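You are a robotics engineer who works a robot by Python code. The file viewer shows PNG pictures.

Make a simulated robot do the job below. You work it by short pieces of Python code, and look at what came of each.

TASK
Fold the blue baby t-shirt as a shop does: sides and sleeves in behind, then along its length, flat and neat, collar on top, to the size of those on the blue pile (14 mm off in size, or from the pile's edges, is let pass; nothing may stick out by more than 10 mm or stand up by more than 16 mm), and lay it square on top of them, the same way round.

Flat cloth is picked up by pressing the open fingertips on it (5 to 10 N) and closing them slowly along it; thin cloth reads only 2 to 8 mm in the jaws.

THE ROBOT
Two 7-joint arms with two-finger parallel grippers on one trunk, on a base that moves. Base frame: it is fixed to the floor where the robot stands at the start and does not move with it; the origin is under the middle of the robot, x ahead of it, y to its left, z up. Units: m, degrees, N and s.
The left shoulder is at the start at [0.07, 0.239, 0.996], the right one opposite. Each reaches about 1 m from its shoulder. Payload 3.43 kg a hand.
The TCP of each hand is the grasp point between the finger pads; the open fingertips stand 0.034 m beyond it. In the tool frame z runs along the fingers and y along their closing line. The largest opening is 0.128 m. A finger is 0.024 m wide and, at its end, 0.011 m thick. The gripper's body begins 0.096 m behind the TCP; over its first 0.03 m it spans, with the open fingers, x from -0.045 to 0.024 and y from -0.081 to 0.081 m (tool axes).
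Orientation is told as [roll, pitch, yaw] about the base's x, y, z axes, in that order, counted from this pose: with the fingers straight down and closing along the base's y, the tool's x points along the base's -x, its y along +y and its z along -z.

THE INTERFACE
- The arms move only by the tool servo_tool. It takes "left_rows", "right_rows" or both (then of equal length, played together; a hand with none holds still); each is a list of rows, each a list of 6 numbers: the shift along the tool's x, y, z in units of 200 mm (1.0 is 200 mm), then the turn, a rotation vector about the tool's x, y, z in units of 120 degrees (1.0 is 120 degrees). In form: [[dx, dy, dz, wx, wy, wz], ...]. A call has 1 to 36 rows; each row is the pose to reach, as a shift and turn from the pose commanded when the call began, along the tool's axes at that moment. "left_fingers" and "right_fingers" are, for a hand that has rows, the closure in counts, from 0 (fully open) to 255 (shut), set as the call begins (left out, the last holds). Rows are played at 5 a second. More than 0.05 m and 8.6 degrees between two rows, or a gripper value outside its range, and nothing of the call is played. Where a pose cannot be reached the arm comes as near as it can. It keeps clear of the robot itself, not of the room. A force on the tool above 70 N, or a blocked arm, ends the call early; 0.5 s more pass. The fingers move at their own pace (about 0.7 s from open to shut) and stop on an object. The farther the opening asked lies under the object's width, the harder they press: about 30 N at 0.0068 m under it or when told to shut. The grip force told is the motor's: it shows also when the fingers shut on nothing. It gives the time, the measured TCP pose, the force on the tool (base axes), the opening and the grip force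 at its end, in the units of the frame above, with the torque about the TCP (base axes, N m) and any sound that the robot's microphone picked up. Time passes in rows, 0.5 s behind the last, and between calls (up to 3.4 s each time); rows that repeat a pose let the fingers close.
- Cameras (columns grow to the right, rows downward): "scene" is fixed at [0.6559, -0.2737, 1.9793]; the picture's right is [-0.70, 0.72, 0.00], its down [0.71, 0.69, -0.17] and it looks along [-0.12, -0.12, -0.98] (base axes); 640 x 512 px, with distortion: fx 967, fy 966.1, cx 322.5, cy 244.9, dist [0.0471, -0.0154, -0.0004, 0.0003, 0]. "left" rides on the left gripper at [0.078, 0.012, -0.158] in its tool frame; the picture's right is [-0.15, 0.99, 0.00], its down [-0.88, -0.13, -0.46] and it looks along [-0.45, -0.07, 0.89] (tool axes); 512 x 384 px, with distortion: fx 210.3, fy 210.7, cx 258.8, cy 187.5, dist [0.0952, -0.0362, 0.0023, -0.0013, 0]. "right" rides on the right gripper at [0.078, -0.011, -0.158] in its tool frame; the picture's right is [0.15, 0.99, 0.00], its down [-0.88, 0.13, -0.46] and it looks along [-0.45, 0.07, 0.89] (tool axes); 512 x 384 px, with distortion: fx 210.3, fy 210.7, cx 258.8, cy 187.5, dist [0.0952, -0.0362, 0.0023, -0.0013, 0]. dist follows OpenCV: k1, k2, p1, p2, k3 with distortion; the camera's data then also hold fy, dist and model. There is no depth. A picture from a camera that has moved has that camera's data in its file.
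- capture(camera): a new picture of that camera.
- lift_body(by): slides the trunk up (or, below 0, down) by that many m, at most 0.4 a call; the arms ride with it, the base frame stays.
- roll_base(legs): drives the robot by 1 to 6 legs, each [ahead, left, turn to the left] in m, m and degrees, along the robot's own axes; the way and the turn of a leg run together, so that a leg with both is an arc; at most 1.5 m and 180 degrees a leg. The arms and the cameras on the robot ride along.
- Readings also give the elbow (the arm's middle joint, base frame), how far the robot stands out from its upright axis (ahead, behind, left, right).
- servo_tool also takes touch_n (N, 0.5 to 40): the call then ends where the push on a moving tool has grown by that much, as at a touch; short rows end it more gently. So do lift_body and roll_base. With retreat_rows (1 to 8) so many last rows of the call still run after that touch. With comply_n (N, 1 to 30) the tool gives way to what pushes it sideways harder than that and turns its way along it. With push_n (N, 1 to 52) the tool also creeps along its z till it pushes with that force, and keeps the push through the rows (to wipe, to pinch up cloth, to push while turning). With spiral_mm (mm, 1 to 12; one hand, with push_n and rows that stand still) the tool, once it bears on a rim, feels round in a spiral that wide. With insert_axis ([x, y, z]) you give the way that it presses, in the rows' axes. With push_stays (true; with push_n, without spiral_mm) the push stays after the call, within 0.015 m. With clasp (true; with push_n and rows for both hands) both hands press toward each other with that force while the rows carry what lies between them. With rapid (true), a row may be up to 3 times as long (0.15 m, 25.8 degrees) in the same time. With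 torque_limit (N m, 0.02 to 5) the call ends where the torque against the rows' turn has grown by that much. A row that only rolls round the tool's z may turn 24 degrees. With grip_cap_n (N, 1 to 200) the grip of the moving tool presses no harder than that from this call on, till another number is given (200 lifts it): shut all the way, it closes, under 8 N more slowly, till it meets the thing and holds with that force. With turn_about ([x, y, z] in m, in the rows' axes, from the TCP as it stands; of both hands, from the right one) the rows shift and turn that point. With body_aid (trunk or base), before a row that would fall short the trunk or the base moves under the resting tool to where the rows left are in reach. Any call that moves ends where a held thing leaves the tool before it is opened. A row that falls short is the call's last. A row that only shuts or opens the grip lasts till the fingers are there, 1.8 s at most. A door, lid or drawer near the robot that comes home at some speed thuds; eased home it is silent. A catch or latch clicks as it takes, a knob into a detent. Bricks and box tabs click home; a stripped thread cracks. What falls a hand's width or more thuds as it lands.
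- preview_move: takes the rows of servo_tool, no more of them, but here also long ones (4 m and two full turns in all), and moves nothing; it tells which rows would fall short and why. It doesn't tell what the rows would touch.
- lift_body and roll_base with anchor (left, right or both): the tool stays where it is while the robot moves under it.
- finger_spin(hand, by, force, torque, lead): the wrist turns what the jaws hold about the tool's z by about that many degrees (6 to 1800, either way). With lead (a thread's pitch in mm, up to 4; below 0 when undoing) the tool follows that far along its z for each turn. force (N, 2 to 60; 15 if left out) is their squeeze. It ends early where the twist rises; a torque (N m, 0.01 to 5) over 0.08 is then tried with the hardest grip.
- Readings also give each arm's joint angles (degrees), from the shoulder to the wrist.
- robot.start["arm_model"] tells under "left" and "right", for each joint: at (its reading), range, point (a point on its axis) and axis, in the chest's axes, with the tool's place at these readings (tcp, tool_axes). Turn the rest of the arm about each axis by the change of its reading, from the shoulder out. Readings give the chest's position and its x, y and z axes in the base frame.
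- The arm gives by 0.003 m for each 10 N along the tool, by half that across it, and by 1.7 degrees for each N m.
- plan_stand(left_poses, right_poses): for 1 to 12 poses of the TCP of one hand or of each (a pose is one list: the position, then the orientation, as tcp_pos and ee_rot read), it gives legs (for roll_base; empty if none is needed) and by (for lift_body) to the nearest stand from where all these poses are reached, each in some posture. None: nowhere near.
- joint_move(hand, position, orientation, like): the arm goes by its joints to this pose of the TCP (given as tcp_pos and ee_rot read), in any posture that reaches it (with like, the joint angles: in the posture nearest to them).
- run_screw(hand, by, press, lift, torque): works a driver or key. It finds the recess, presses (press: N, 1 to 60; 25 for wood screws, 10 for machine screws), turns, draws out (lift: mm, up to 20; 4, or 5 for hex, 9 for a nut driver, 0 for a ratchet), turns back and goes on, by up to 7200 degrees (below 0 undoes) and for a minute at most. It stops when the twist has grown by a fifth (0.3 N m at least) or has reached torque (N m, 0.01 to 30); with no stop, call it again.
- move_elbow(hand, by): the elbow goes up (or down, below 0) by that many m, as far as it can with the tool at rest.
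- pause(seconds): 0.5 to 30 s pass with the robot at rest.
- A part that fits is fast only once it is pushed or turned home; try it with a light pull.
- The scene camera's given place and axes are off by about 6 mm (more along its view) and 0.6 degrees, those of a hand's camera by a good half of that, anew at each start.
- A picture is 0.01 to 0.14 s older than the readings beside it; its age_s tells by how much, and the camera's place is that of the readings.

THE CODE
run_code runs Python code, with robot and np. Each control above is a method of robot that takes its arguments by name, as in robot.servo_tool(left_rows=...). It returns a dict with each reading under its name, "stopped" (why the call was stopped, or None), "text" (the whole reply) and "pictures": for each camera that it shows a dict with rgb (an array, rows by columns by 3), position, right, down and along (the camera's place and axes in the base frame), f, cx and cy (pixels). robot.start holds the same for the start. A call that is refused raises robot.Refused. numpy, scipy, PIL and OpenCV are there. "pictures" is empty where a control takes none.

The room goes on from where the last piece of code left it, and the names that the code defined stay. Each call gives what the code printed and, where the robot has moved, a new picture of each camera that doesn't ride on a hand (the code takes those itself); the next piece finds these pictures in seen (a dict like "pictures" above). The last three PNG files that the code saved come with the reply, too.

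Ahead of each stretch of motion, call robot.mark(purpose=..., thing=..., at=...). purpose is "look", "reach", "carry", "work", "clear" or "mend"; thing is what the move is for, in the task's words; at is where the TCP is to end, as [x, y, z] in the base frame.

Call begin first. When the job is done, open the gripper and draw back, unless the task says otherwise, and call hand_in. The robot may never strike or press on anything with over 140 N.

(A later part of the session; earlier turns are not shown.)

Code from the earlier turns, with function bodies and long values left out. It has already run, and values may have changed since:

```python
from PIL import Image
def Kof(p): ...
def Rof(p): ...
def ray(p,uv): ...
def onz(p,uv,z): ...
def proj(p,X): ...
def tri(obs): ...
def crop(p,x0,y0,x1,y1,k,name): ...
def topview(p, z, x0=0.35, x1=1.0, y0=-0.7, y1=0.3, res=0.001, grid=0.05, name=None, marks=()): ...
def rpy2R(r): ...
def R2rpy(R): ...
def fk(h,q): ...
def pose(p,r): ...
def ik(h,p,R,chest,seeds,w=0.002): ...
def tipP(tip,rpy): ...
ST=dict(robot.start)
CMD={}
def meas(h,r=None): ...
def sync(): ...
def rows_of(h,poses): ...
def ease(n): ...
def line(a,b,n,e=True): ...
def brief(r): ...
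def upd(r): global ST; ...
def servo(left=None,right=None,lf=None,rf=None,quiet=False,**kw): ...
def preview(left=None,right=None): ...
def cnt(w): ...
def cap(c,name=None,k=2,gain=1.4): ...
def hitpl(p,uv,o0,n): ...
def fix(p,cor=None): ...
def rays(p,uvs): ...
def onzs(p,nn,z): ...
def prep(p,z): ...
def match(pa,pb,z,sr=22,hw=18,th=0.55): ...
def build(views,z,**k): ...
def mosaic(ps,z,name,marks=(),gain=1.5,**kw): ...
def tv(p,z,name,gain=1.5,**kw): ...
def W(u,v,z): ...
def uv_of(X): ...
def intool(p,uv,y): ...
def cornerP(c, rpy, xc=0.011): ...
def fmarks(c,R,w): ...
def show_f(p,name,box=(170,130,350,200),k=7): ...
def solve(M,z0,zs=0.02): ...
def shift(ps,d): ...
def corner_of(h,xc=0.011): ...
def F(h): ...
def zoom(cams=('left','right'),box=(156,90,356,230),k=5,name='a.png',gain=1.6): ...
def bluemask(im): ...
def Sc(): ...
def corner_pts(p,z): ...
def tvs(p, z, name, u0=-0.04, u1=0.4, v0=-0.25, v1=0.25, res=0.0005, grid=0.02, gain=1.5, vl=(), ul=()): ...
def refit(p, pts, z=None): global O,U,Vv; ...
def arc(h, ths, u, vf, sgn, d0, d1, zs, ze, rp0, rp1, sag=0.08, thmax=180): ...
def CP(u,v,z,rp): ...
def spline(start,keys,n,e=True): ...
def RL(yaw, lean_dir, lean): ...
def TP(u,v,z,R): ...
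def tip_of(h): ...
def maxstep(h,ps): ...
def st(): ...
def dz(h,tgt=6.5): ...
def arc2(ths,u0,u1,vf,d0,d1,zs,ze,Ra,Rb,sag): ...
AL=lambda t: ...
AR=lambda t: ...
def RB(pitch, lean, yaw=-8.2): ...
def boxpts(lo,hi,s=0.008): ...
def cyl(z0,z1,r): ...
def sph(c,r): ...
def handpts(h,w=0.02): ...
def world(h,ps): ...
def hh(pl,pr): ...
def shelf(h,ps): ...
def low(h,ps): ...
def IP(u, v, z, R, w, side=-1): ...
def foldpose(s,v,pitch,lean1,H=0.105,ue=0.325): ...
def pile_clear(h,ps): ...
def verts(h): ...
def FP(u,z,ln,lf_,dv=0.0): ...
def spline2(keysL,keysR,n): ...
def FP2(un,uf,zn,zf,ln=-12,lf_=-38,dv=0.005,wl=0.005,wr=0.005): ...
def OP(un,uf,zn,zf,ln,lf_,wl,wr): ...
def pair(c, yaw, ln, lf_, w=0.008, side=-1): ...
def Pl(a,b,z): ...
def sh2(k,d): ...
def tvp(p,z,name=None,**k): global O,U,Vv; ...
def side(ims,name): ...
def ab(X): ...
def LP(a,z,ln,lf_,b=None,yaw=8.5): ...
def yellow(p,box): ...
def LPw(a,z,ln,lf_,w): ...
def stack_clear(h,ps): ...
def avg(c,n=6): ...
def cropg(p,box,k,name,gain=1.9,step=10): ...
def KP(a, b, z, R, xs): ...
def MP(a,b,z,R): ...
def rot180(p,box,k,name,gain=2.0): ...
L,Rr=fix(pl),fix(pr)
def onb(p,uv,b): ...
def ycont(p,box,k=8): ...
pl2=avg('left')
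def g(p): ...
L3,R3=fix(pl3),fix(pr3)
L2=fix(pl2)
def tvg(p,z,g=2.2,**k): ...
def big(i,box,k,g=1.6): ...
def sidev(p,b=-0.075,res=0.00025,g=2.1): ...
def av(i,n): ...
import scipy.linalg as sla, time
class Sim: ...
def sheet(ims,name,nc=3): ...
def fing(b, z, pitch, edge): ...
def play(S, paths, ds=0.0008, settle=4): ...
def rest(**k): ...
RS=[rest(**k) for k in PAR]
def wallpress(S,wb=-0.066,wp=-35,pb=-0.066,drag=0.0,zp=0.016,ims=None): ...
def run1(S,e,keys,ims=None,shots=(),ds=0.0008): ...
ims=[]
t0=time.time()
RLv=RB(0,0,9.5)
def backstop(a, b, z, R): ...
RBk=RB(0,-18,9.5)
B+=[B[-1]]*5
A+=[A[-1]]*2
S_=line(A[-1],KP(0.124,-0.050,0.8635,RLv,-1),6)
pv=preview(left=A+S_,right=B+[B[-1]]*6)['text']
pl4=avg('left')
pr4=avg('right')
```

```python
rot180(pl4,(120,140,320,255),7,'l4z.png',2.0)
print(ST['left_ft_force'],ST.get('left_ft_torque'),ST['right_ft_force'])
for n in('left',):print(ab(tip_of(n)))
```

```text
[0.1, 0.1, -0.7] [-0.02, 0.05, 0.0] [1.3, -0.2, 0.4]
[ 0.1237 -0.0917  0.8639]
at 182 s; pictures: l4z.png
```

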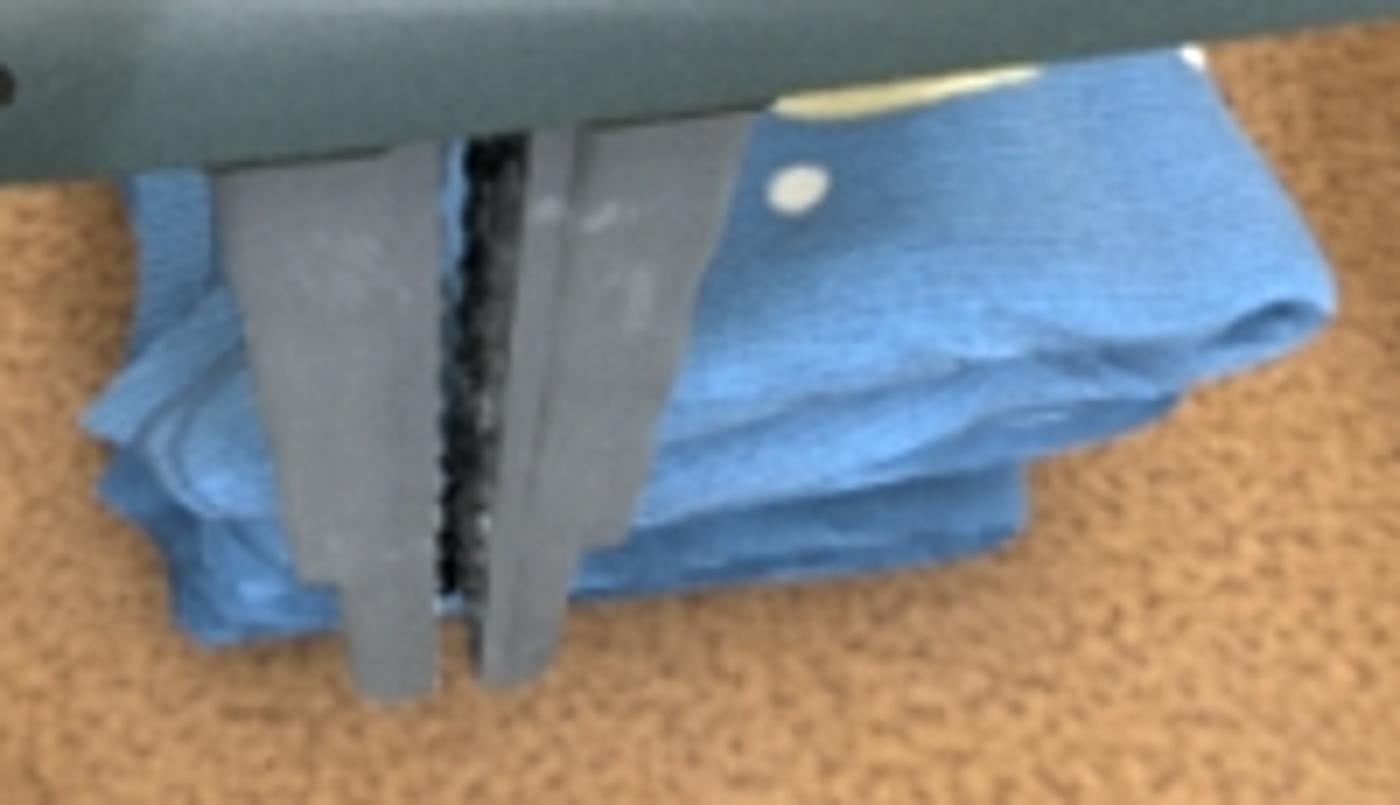

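```python
A=spline(CMD['left'],[KP(0.124,-0.074,0.8622,RLv,-1),KP(0.124,-0.050,0.8625,RLv,-1)],8);A+=[A[-1]]*2
robot.mark(purpose='mend',thing='blue baby t-shirt (tuck in the hem corner)',at=A[-1][0].tolist())
r=servo(left=A,touch_n=5);print(ab(tip_of('left')),ST['left_ft_torque'])
pl5=avg('left');pr5=avg('right')
Image.fromarray(np.clip(pr5['rgb']*1.6,0,255).astype('u1')).resize((1024,768),Image.BICUBIC).save('r5.png')
rot180(pl5,(115,110,335,255),6,'l5z.png',2.0)
```

```text
t 185.2 stopped None
  left [0.5562, 0.0871, 0.8972] [-0.1, 0.0, 9.4] F [-1.0, 0.5, -0.2] w 0.0046 g 0.0 q [114.8, 26.4, -101.9, 104.6, 111.1, -84.1, 83.9] el [0.431, 0.402, 1.158]
  right [0.7051, 0.0992, 0.9005] [17.8, 0.0, 9.5] F [0.8, 0.2, -0.1] w 0.0 g 14.7 q [98.0, 2.4, -81.9, 56.2, -75.8, 88.4, -133.6] el [0.495, -0.224, 1.061]
  chest [0.0041, -0.0011, 0.9966] ["left joints allow a turn about the tool's z of: [260.0, -110.0]"]
[ 0.1235 -0.0617  0.8632] [-0.06, 0.0, 0.0]
at 188 s; pictures: scene, r5.png, l5z.png
```

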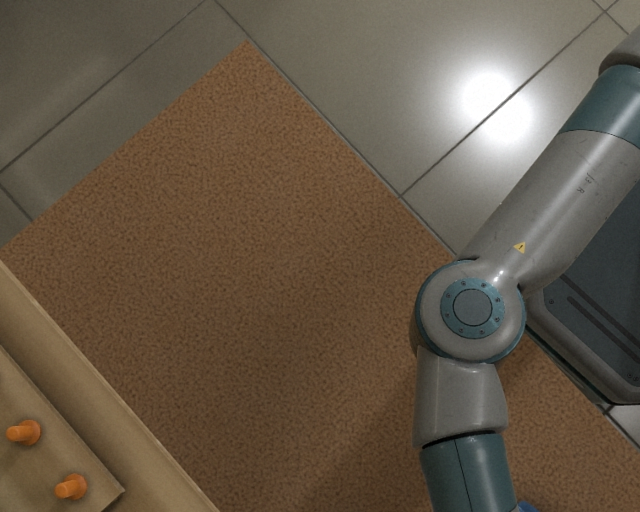

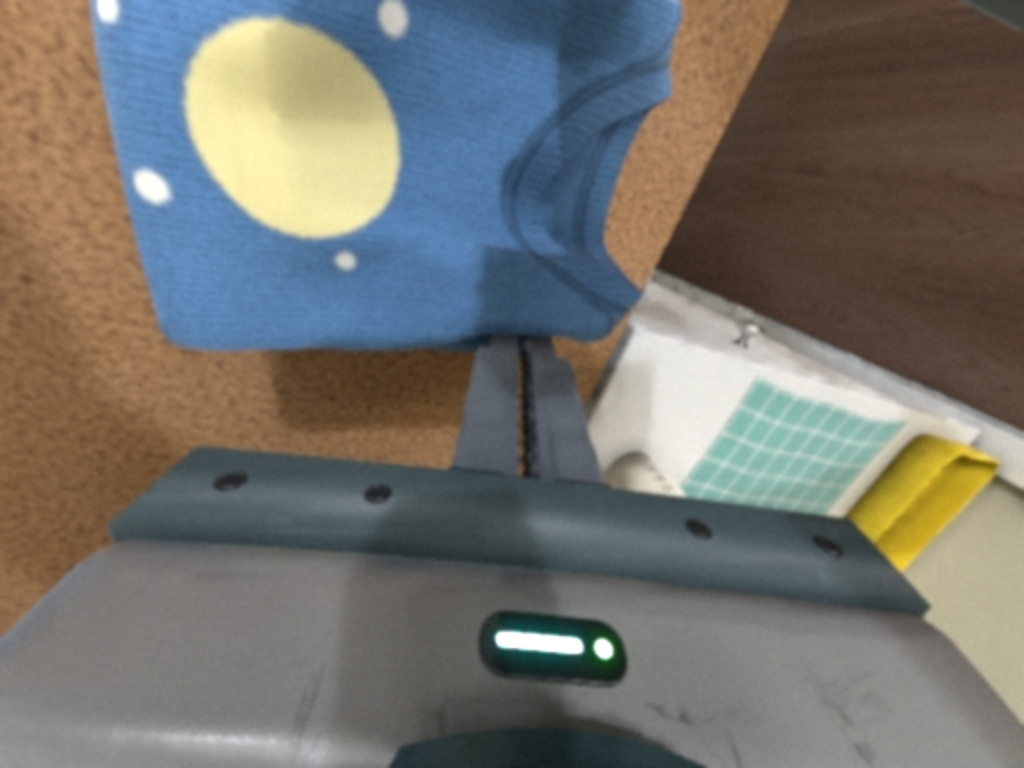

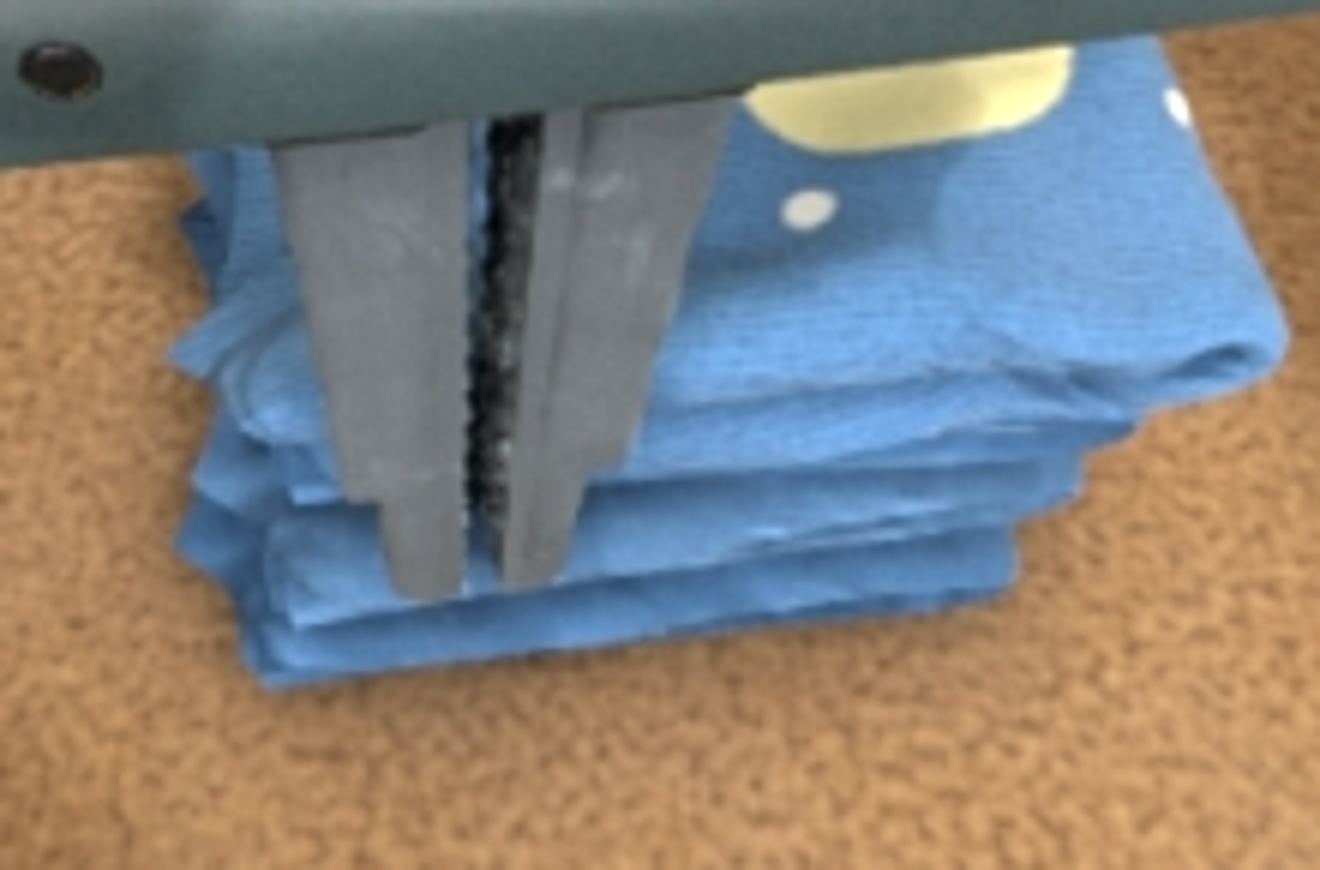

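```python
pl5=avg('left',10);pr5=avg('right',10);L5,R5=fix(pl5),fix(pr5)
cropg(pl5,(115,125,325,255),6,'l5g.png',2.1)
cropg(pr5,(40,0,350,190),4,'r5g.png',1.8)
side([tvp(pr4,0.882,v1=0.12),tvp(pr5,0.882,v1=0.12,u1=0.05)],'tv5.png')
```

```text
at 188 s; pictures: l5g.png, r5g.png, tv5.png
```

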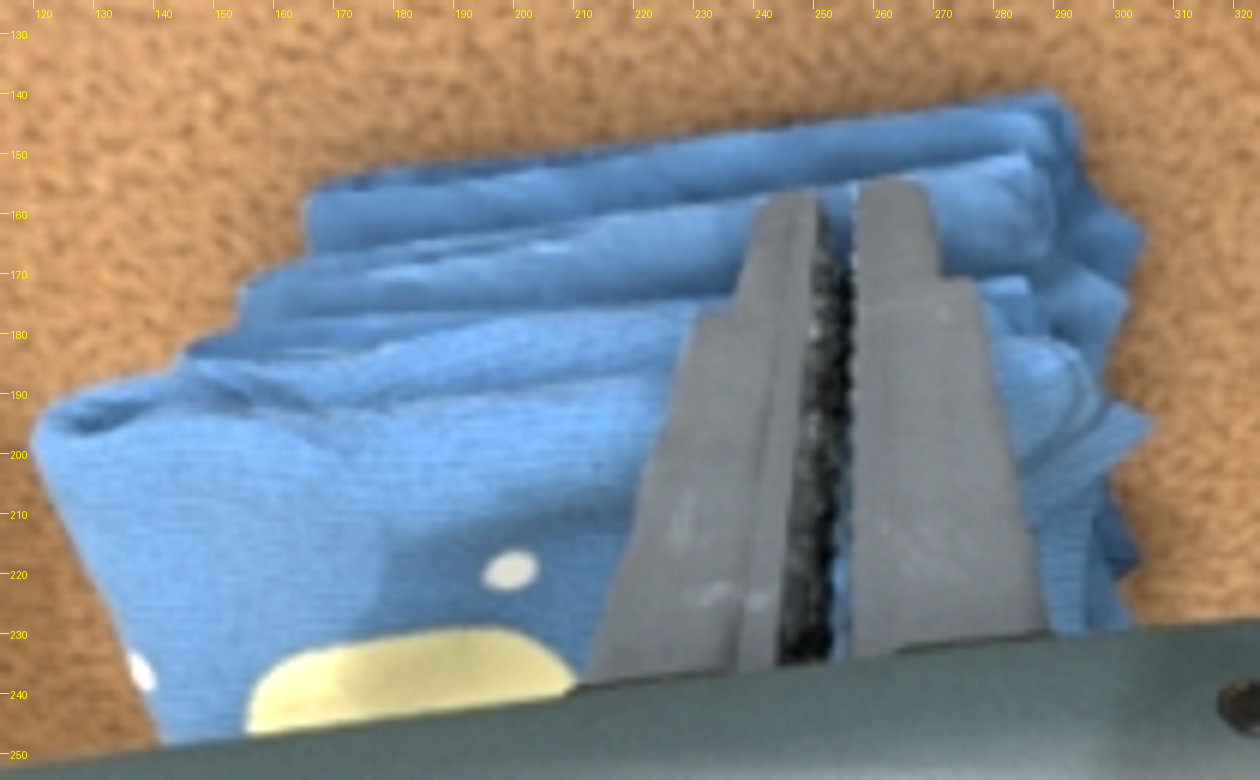

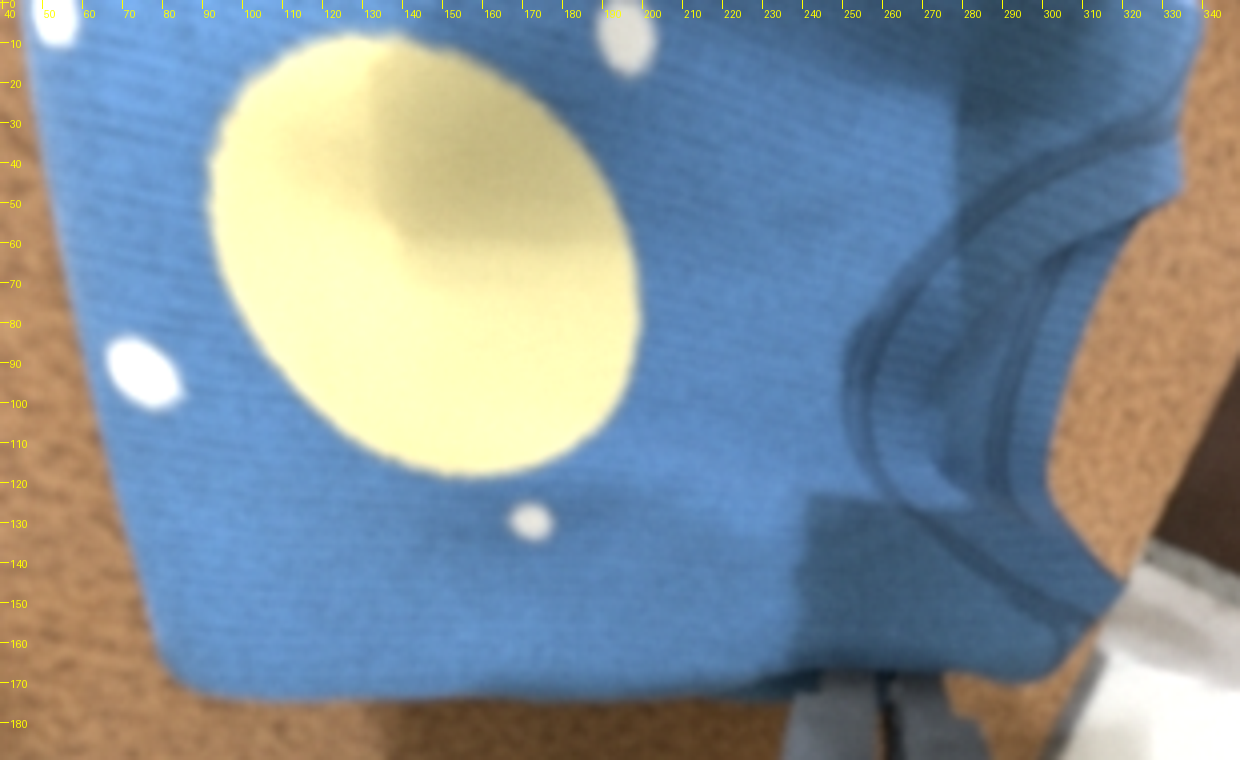

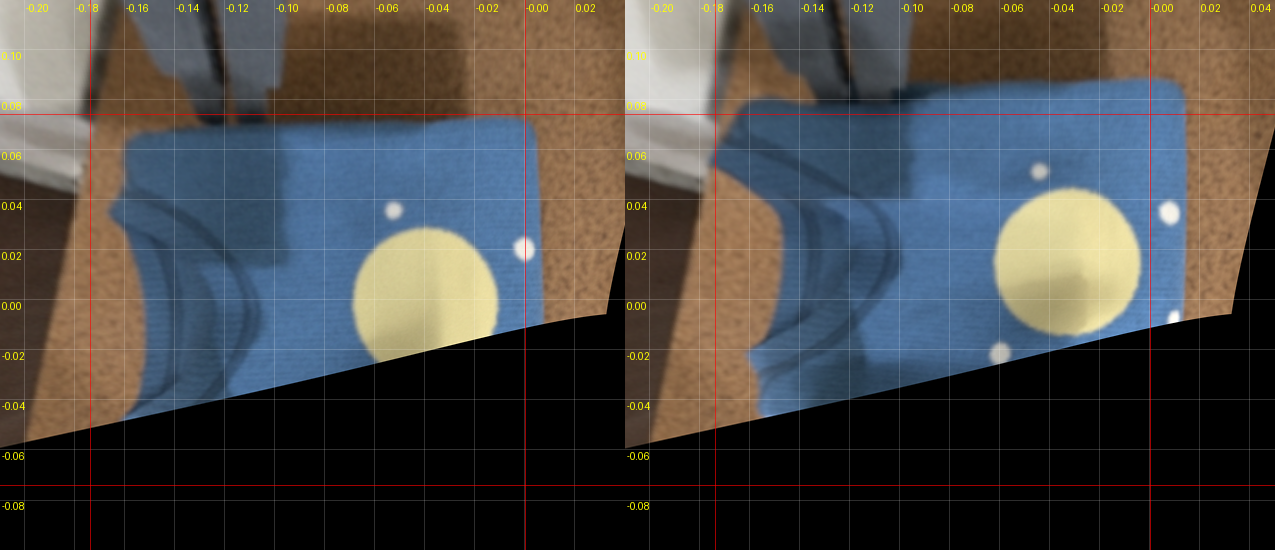

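```python
for n,uv,zs in [('top corner',(285.5,170.5),(0.838,0.842,0.846)),('top nose',(144.5,185),(0.846,0.85,0.854)),('top edge',(180,177),(0.84,0.845)),('2nd corner',(285.5,149.8),(0.822,0.826,0.83)),('2nd nose',(154,174),(0.83,0.835)),('bottom corner',(290,139.5),(0.802,)),('2nd tip',(302.5,174),(0.832,0.836)),('top tip',(304.5,218),(0.85,0.855)),('my hem',(228,174),(0.86,0.864)),('my nose',(119.5,198),(0.878,))]:
    print(n,[np.round(ab(onz(L5,uv,z)),4).tolist() for z in zs])
for n,ul,ur in[('star',(199.5,219.5),(196.5,8)),('tip near',(306.5,195.5),(334.5,47)),('star n',(138,236.5),(53,3))]:
    X,e=tri([(L5,ul),(R5,ur)]);print(n,np.round(ab(X),4),np.round(e,4))
# the bare pile's top, from the pictures taken before
side([big(1,(225,30,415,200),4,1.5),big(4,(170,60,370,200),4,1.6)],'p0.png')
side([big(105,(90,20,290,160),5,2.1),big(73,(400,70,512,210),5,2.4)],'p1.png')
```

```text
top corner [[0.1553, -0.0428, 0.838], [0.1549, -0.0446, 0.842], [0.1546, -0.0463, 0.846]]
top nose [[-0.0035, -0.048, 0.846], [-0.0009, -0.0497, 0.85], [0.0017, -0.0514, 0.854]]
top edge [[0.035, -0.0504, 0.84], [0.0373, -0.0524, 0.845]]
2nd corner [[0.1582, -0.0619, 0.822], [0.1579, -0.0632, 0.826], [0.1575, -0.0645, 0.83]]
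2nd nose [[0.0019, -0.0536, 0.83], [0.0049, -0.0555, 0.835]]
bottom corner [[0.1663, -0.0676, 0.802]]
2nd tip [[0.1753, -0.0332, 0.832], [0.1746, -0.0351, 0.836]]
top tip [[0.1729, 0.017, 0.85], [0.172, 0.0133, 0.855]]
my hem [[0.0939, -0.0559, 0.86], [0.0948, -0.0575, 0.864]]
my nose [[-0.0108, -0.051, 0.878]]
star [ 0.0607 -0.0207  0.8849] [0.0007 0.0007]
tip near [ 0.1727 -0.0238  0.8655] [0.0006 0.0006]
star n [-0.0082 -0.0069  0.8833] [0.0009 0.0009]
at 188 s; pictures: p0.png, p1.png
```

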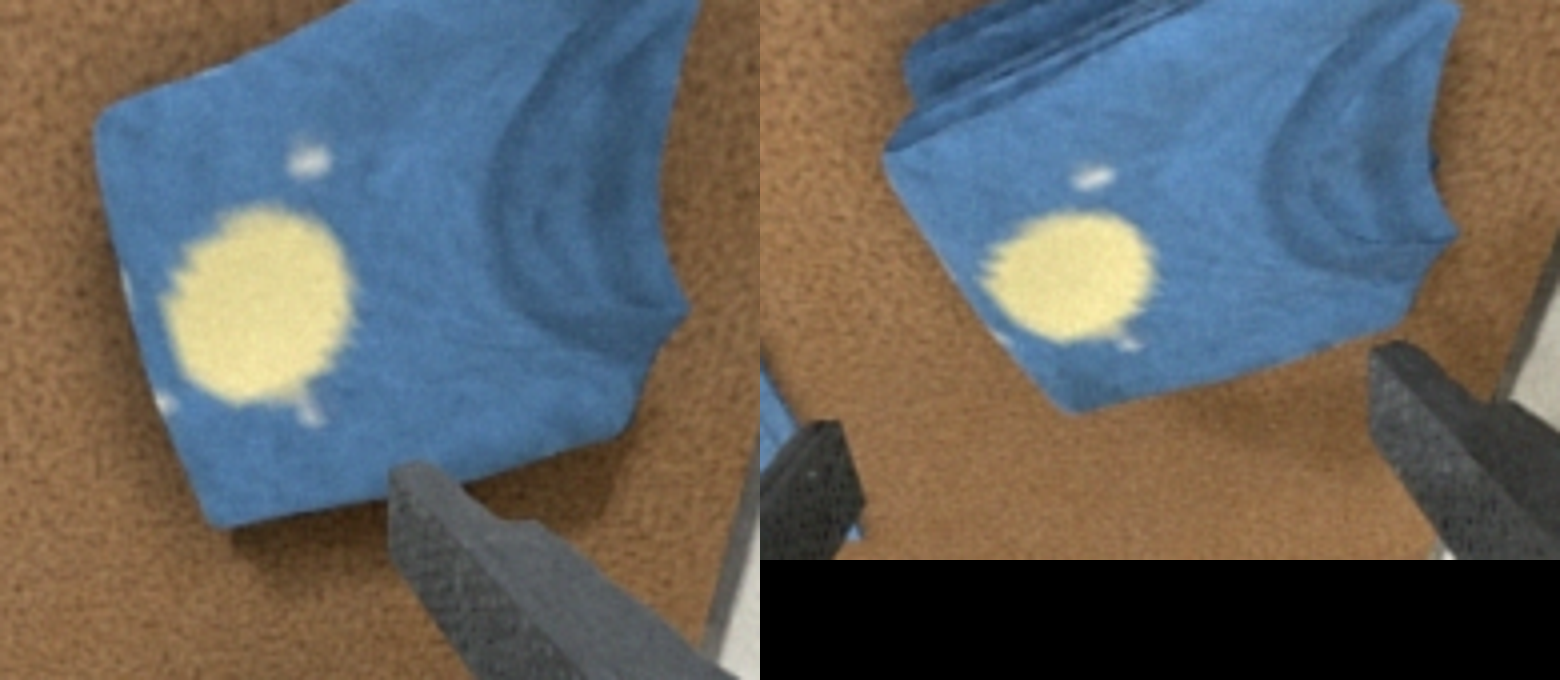

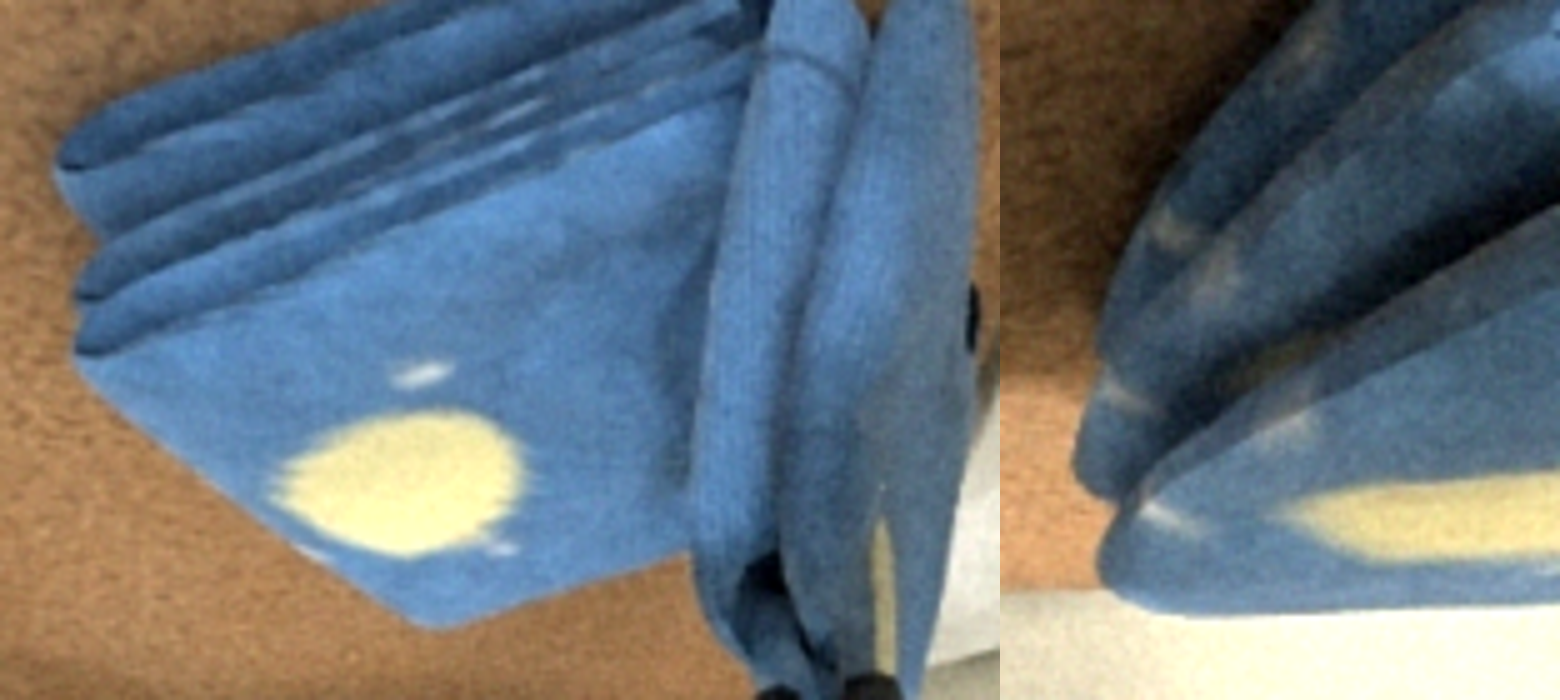

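```python
print('2nd corner',[np.round(x,4) for x in (lambda t:(ab(t[0]),t[1]))(tri([(L,(278.5,102.7)),(L5,(285.5,149.8))]))])
print('2nd corner',[np.round(x,4) for x in (lambda t:(ab(t[0]),t[1]))(tri([(L3,(278.5,104)),(L5,(285.5,149.8))]))])
print('bottom corner',[np.round(x,4) for x in (lambda t:(ab(t[0]),t[1]))(tri([(L3,(283,87.5)),(L5,(290,139.5))]))])
print('bottom tip',[np.round(x,4) for x in (lambda t:(ab(t[0]),t[1]))(tri([(L3,(295,106)),(L5,(305.5,163.5))]))])
print('2nd tip',[np.round(x,4) for x in (lambda t:(ab(t[0]),t[1]))(tri([(L3,(291.5,121)),(L5,(302.5,174))]))])
L4=fix(pl4)
for nm,Lq in(('pl2',L2),('pl4',L4),('pl5',L5)):
    print(nm,[np.ravel(proj(Lq,Pl(*X))).round(1).tolist() for X in((0.1565,-0.068,0.826),(0.154,-0.076,0.842),(0.160,-0.066,0.842))])
cropg(pl2,(215,135,325,215),11,'q2.png',2.1);cropg(pl4,(215,145,325,225),11,'q4.png',2.1)
cropg(av(138,3),(205,130,325,235),10,'q138.png',2.1)
```

```text
2nd corner [array([ 0.1577, -0.0611,  0.8195]), array([0.0007, 0.0007])]
2nd corner [array([ 0.1577, -0.0616,  0.821 ]), array([0.0006, 0.0006])]
bottom corner [array([ 0.1659, -0.0675,  0.8016]), array([0.0005, 0.0005])]
bottom tip [array([ 0.1827, -0.0369,  0.8098]), array([0.0004, 0.0004])]
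2nd tip [array([ 0.175 , -0.0326,  0.8306]), array([0.0005, 0.0005])]
pl2 [[284.1, 155.2], [283.1, 156.3], [289.2, 163.6]]
pl4 [[285.8, 170.1], [284.7, 169.4], [290.5, 176.8]]
pl5 [[284.0, 145.9], [282.7, 143.1], [289.0, 151.6]]
at 188 s; pictures: q2.png, q4.png, q138.png
```

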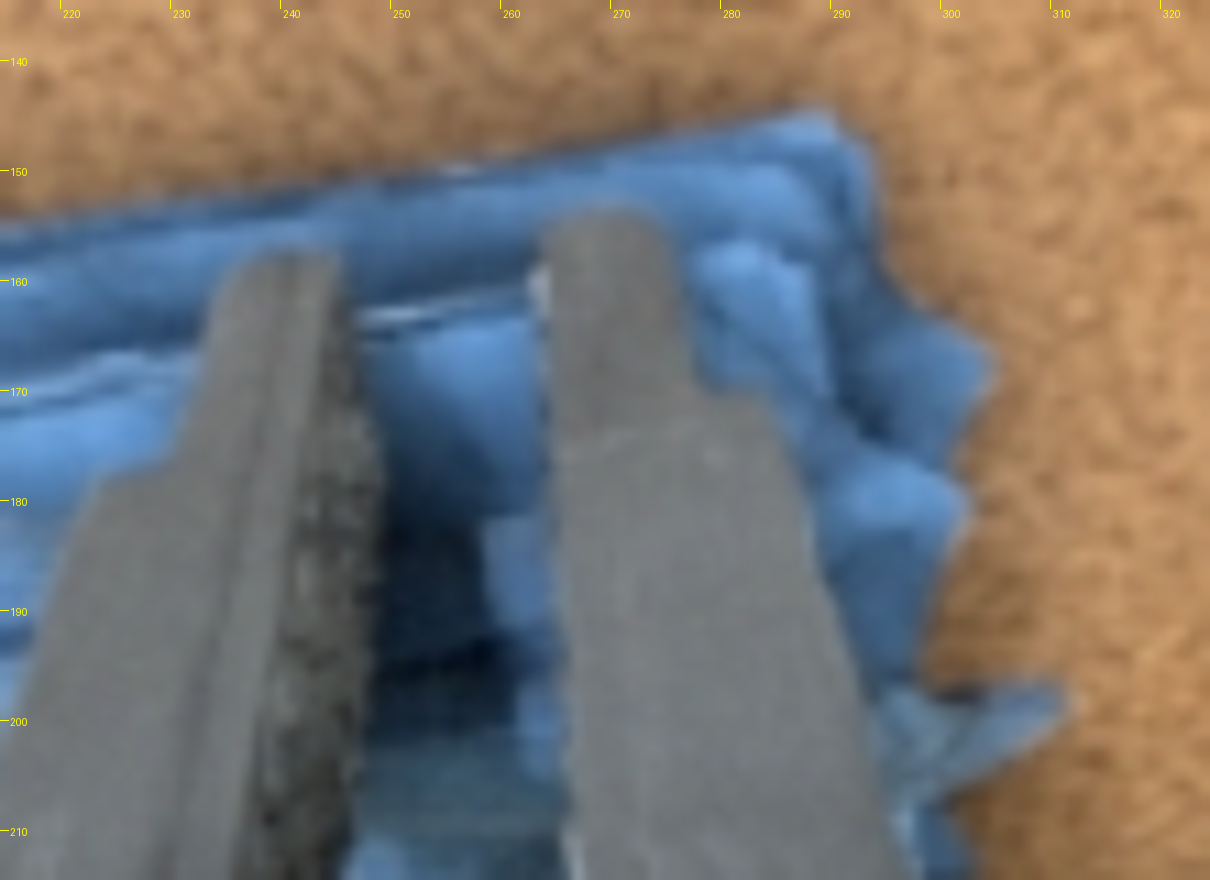

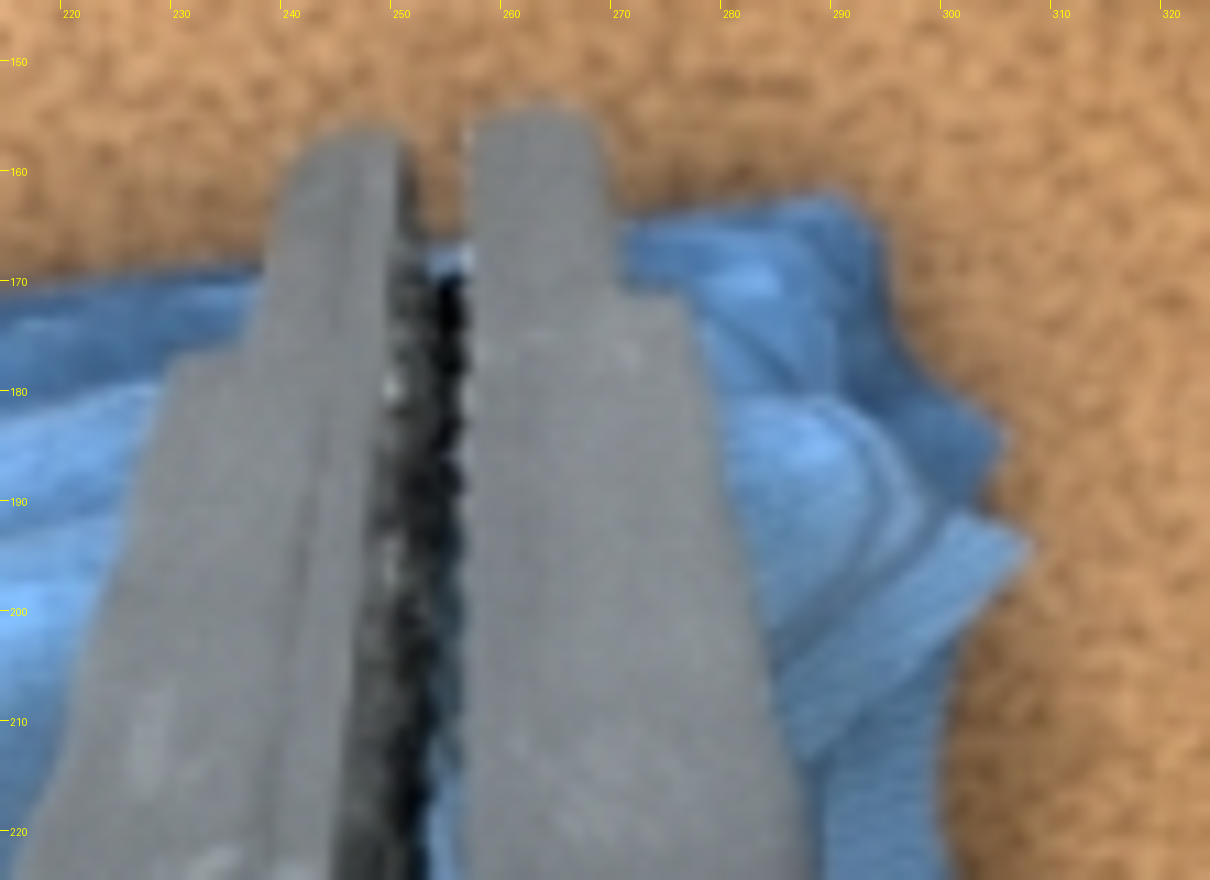

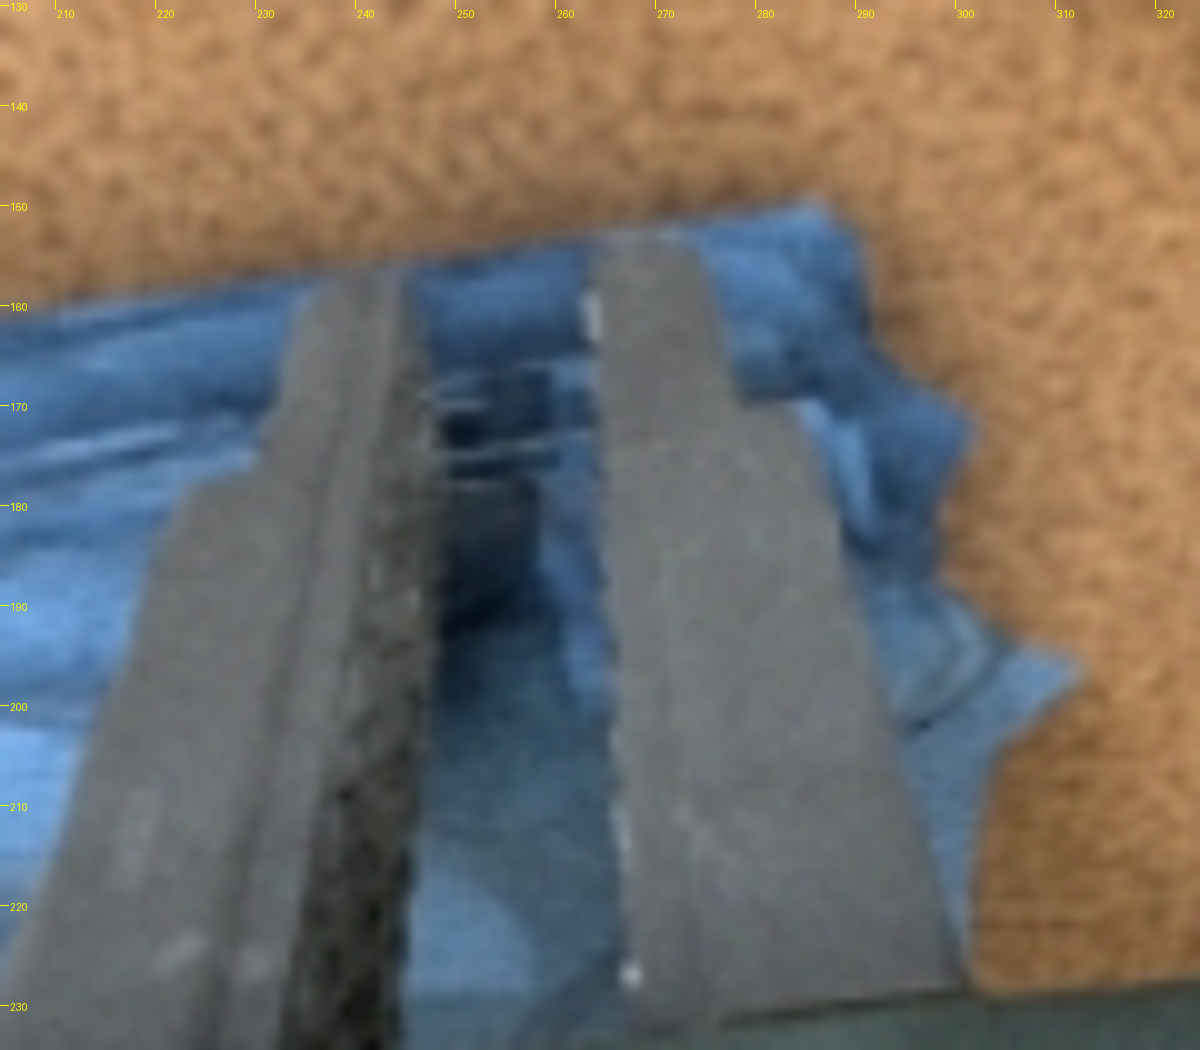

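```python
FE=lambda a,b,z,p=0,ln=0:KP(a,b,z,RB(p,ln,8.5),1)
B1=spline(CMD['right'],[FE(0.112,0.098,0.870,-4,-14),FE(0.092,0.111,0.866,-6,-6)],6)
B2=spline(B1[-1],[FE(0.072,0.111,0.856,-5),FE(0.070,0.105,0.849,-4)],5)
B3=line(B2[-1],FE(0.074,0.0845,0.849,0),8)
Lh=KP(0.124,-0.050,0.8665,RLv,-1)
for nm,Bs in(('1',B1),('2',B2),('3',B3)):print(nm,[float(round(hh(Lh,b),3)) for b in Bs],[float(round(shelf('right',b),3)) for b in Bs])
print(hh(KP(0.124,-0.043,0.8665,RLv,-1),FE(0.075,0.081,0.849,0)),hh(KP(0.124,-0.043,0.8665,RLv,-1),FE(0.075,0.081,0.849,2)),shelf('right',FE(0.075,0.081,0.849,2)))
print(preview(right=B1+B2+B3)['text'],maxstep('right',B1+B2+B3))
```

```text
1 [0.026, 0.029, 0.031, 0.031, 0.031, 0.031] [0.027, 0.026, 0.027, 0.026, 0.027, 0.027]
2 [0.033, 0.035, 0.035, 0.035, 0.034] [0.026, 0.025, 0.025, 0.024, 0.025]
3 [0.033, 0.032, 0.031, 0.03, 0.029, 0.028, 0.027, 0.027] [0.026, 0.026, 0.026, 0.026, 0.027, 0.027, 0.027, 0.028]
0.020794510540115732 0.02404071925663513 0.021892898762677082
every row is in reach
every row is in reach (np.float64(0.009), np.float64(3.3))
at 188 s; pictures: scene
```

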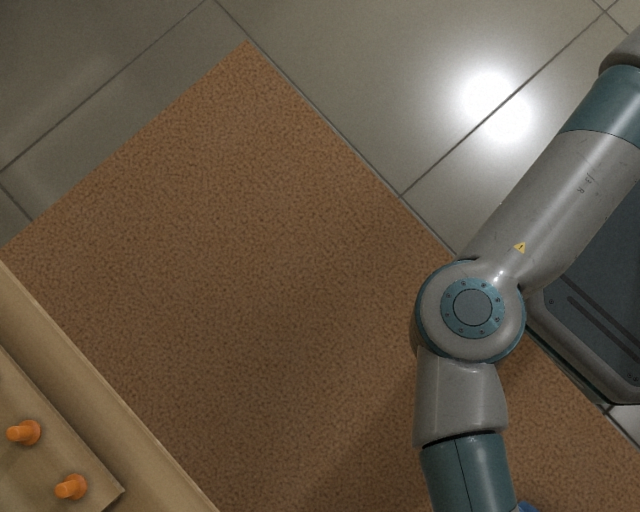

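```python
A1=line(CMD['left'],KP(0.124,-0.051,0.868,RLv,-1),3);A1+=[A1[-1]]*3
B2=spline(B1[-1],[FE(0.074,0.112,0.858,-5),FE(0.070,0.110,0.850,-5)],5)
robot.mark(purpose='mend',thing='blue pile (push its top shirt back square)',at=B2[-1][0].tolist())
r=servo(left=A1,right=B1,quiet=True)
r=servo(right=B2,rf=cnt(0.085));st()
pl6=avg('left');pr6=avg('right')
Image.fromarray(np.clip(pr6['rgb']*1.7,0,255).astype('u1')).resize((1024,768),Image.BICUBIC).save('r6.png')
cropg(pl6,(115,125,325,255),6,'l6.png',2.1)
side([tvp(pr6,0.882,v1=0.12),tvp(pr6,0.855,v1=0.12)],'tv6.png')
```

```text
t 191.1 stopped None
  left [0.5557, 0.0867, 0.9023] [-0.1, -0.1, 9.4] F [0.0, 0.2, -1.1] w 0.0046 g 0.1 q [115.2, 26.4, -101.6, 104.4, 111.5, -84.5, 83.8] el [0.43, 0.402, 1.16]
  right [0.7433, 0.06, 0.8847] [-0.1, -4.9, 8.6] F [0.4, 0.1, 0.0] w 0.0847 g 0.0 q [101.3, -2.3, -90.5, 49.4, -84.4, 92.9, -136.4] el [0.489, -0.189, 1.08]
  chest [0.0043, -0.001, 0.9966] ["right joints allow a turn about the tool's z of: [310.0, -30.0]"]
{'left': ([-1.4, 0.2, 2.2], 0.0046, 0.1, [-0.2161, -0.2094, 0.0693]), 'right': ([0.1, 0.3, 0.1], 0.0847, 0.0, [-0.2175, -0.0172, 0.0518])} None
at 191 s; pictures: scene, r6.png, l6.png, tv6.png
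```

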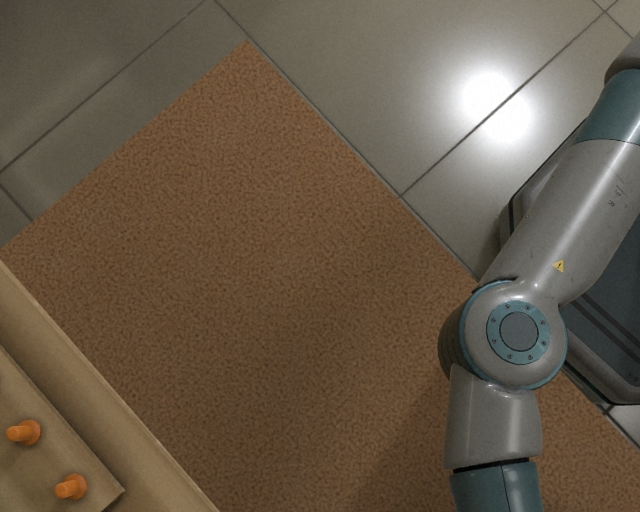

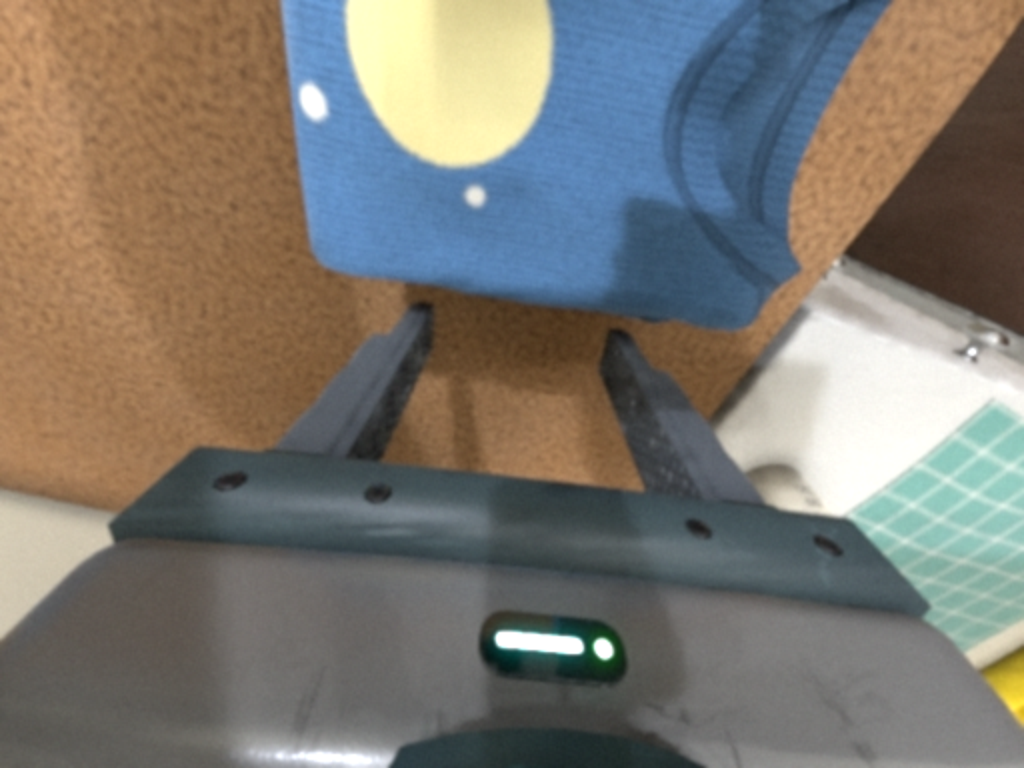

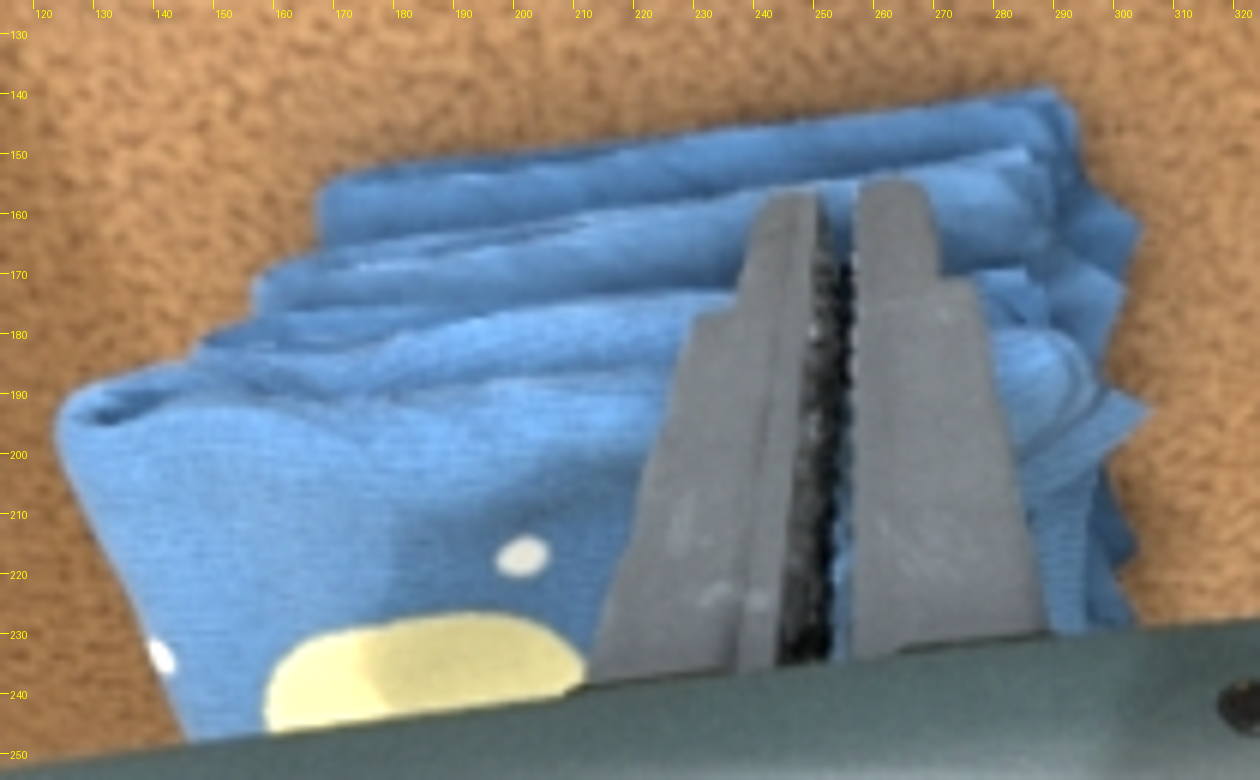

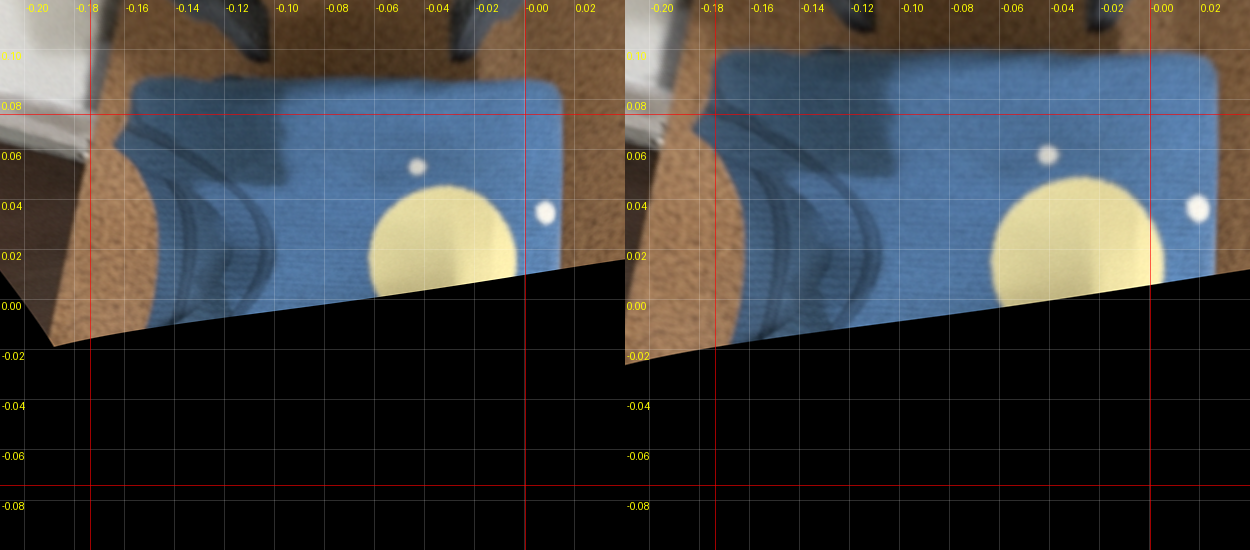

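```python
n=12
Bk=[FE(0.068,0.101,0.850,-3.5),FE(0.074,0.092,0.850,-1.5),FE(0.080,0.083,0.850,1)]
Ak=[KP(0.124,-0.051,0.8675,RLv,-1),KP(0.126,-0.0485,0.8658,RLv,-1),KP(0.128,-0.0435,0.8658,RLv,-1)]
def seq(h,K,ns):
    out=[];cur=CMD[h]
    for k,m in zip(K,ns):out+=line(cur,k,m,False);cur=k
    return out
A=seq('left',Ak,(3,3,4));B=seq('right',Bk,(3,3,4));A+=[A[-1]]*2;B+=[B[-1]]*2
print([float(round(hh(a,b),3)) for a,b in zip(A,B)],min(shelf('right',b) for b in B))
assert min(hh(a,b) for a,b in zip(A,B))>0.016
robot.mark(purpose='mend',thing='blue pile (push its top shirt back square, tucking the hem corner)',at=B[-1][0].tolist())
r=servo(left=A,right=B,touch_n=8);print(ab(tip_of('left')),ab(tip_of('right')))
pl7=avg('left');pr7=avg('right');L7=fix(pl7)
Image.fromarray(np.clip(pr7['rgb']*1.7,0,255).astype('u1')).resize((1024,768),Image.BICUBIC).save('r7.png')
cropg(pl7,(115,125,325,255),6,'l7.png',2.1)
side([tvp(pr7,0.882,v1=0.12),tvp(pl7,0.865,v1=0.12)],'tv7.png')
print([np.ravel(proj(L7,Pl(*X))).round(1).tolist() for X in((0.160,-0.066,0.842),(0.0046,-0.0617,0.85),(0.1577,-0.0615,0.8205))])
```

```text
[0.035, 0.035, 0.035, 0.033, 0.031, 0.029, 0.028, 0.026, 0.024, 0.023, 0.023, 0.023] 0.025579687394305828
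t 194.5 stopped None
  left [0.5619, 0.0922, 0.9002] [-0.2, -0.1, 9.4] F [-0.2, -0.6, -0.6] w 0.0046 g 0.0 q [114.8, 26.8, -101.7, 103.7, 111.1, -84.8, 82.7] el [0.43, 0.405, 1.157]
  right [0.718, 0.0657, 0.8839] [-0.2, 0.8, 8.2] F [1.4, 0.0, -0.3] w 0.0847 g 0.1 q [101.0, -3.4, -89.8, 48.5, -81.2, 97.4, -135.3] el [0.488, -0.18, 1.078]
  chest [0.0043, -0.001, 0.9966] ["left joints allow a turn about the tool's z of: [260.0, -110.0]", "right joints allow a turn about the tool's z of: [310.0, -30.0]"]
[ 0.1277 -0.0553  0.8662] [0.0784 0.0947 0.8499]
[[284.4, 145.5], [140.5, 168.4], [280.8, 144.2]]
at 195 s; pictures: scene, r7.png, l7.png, tv7.png
```

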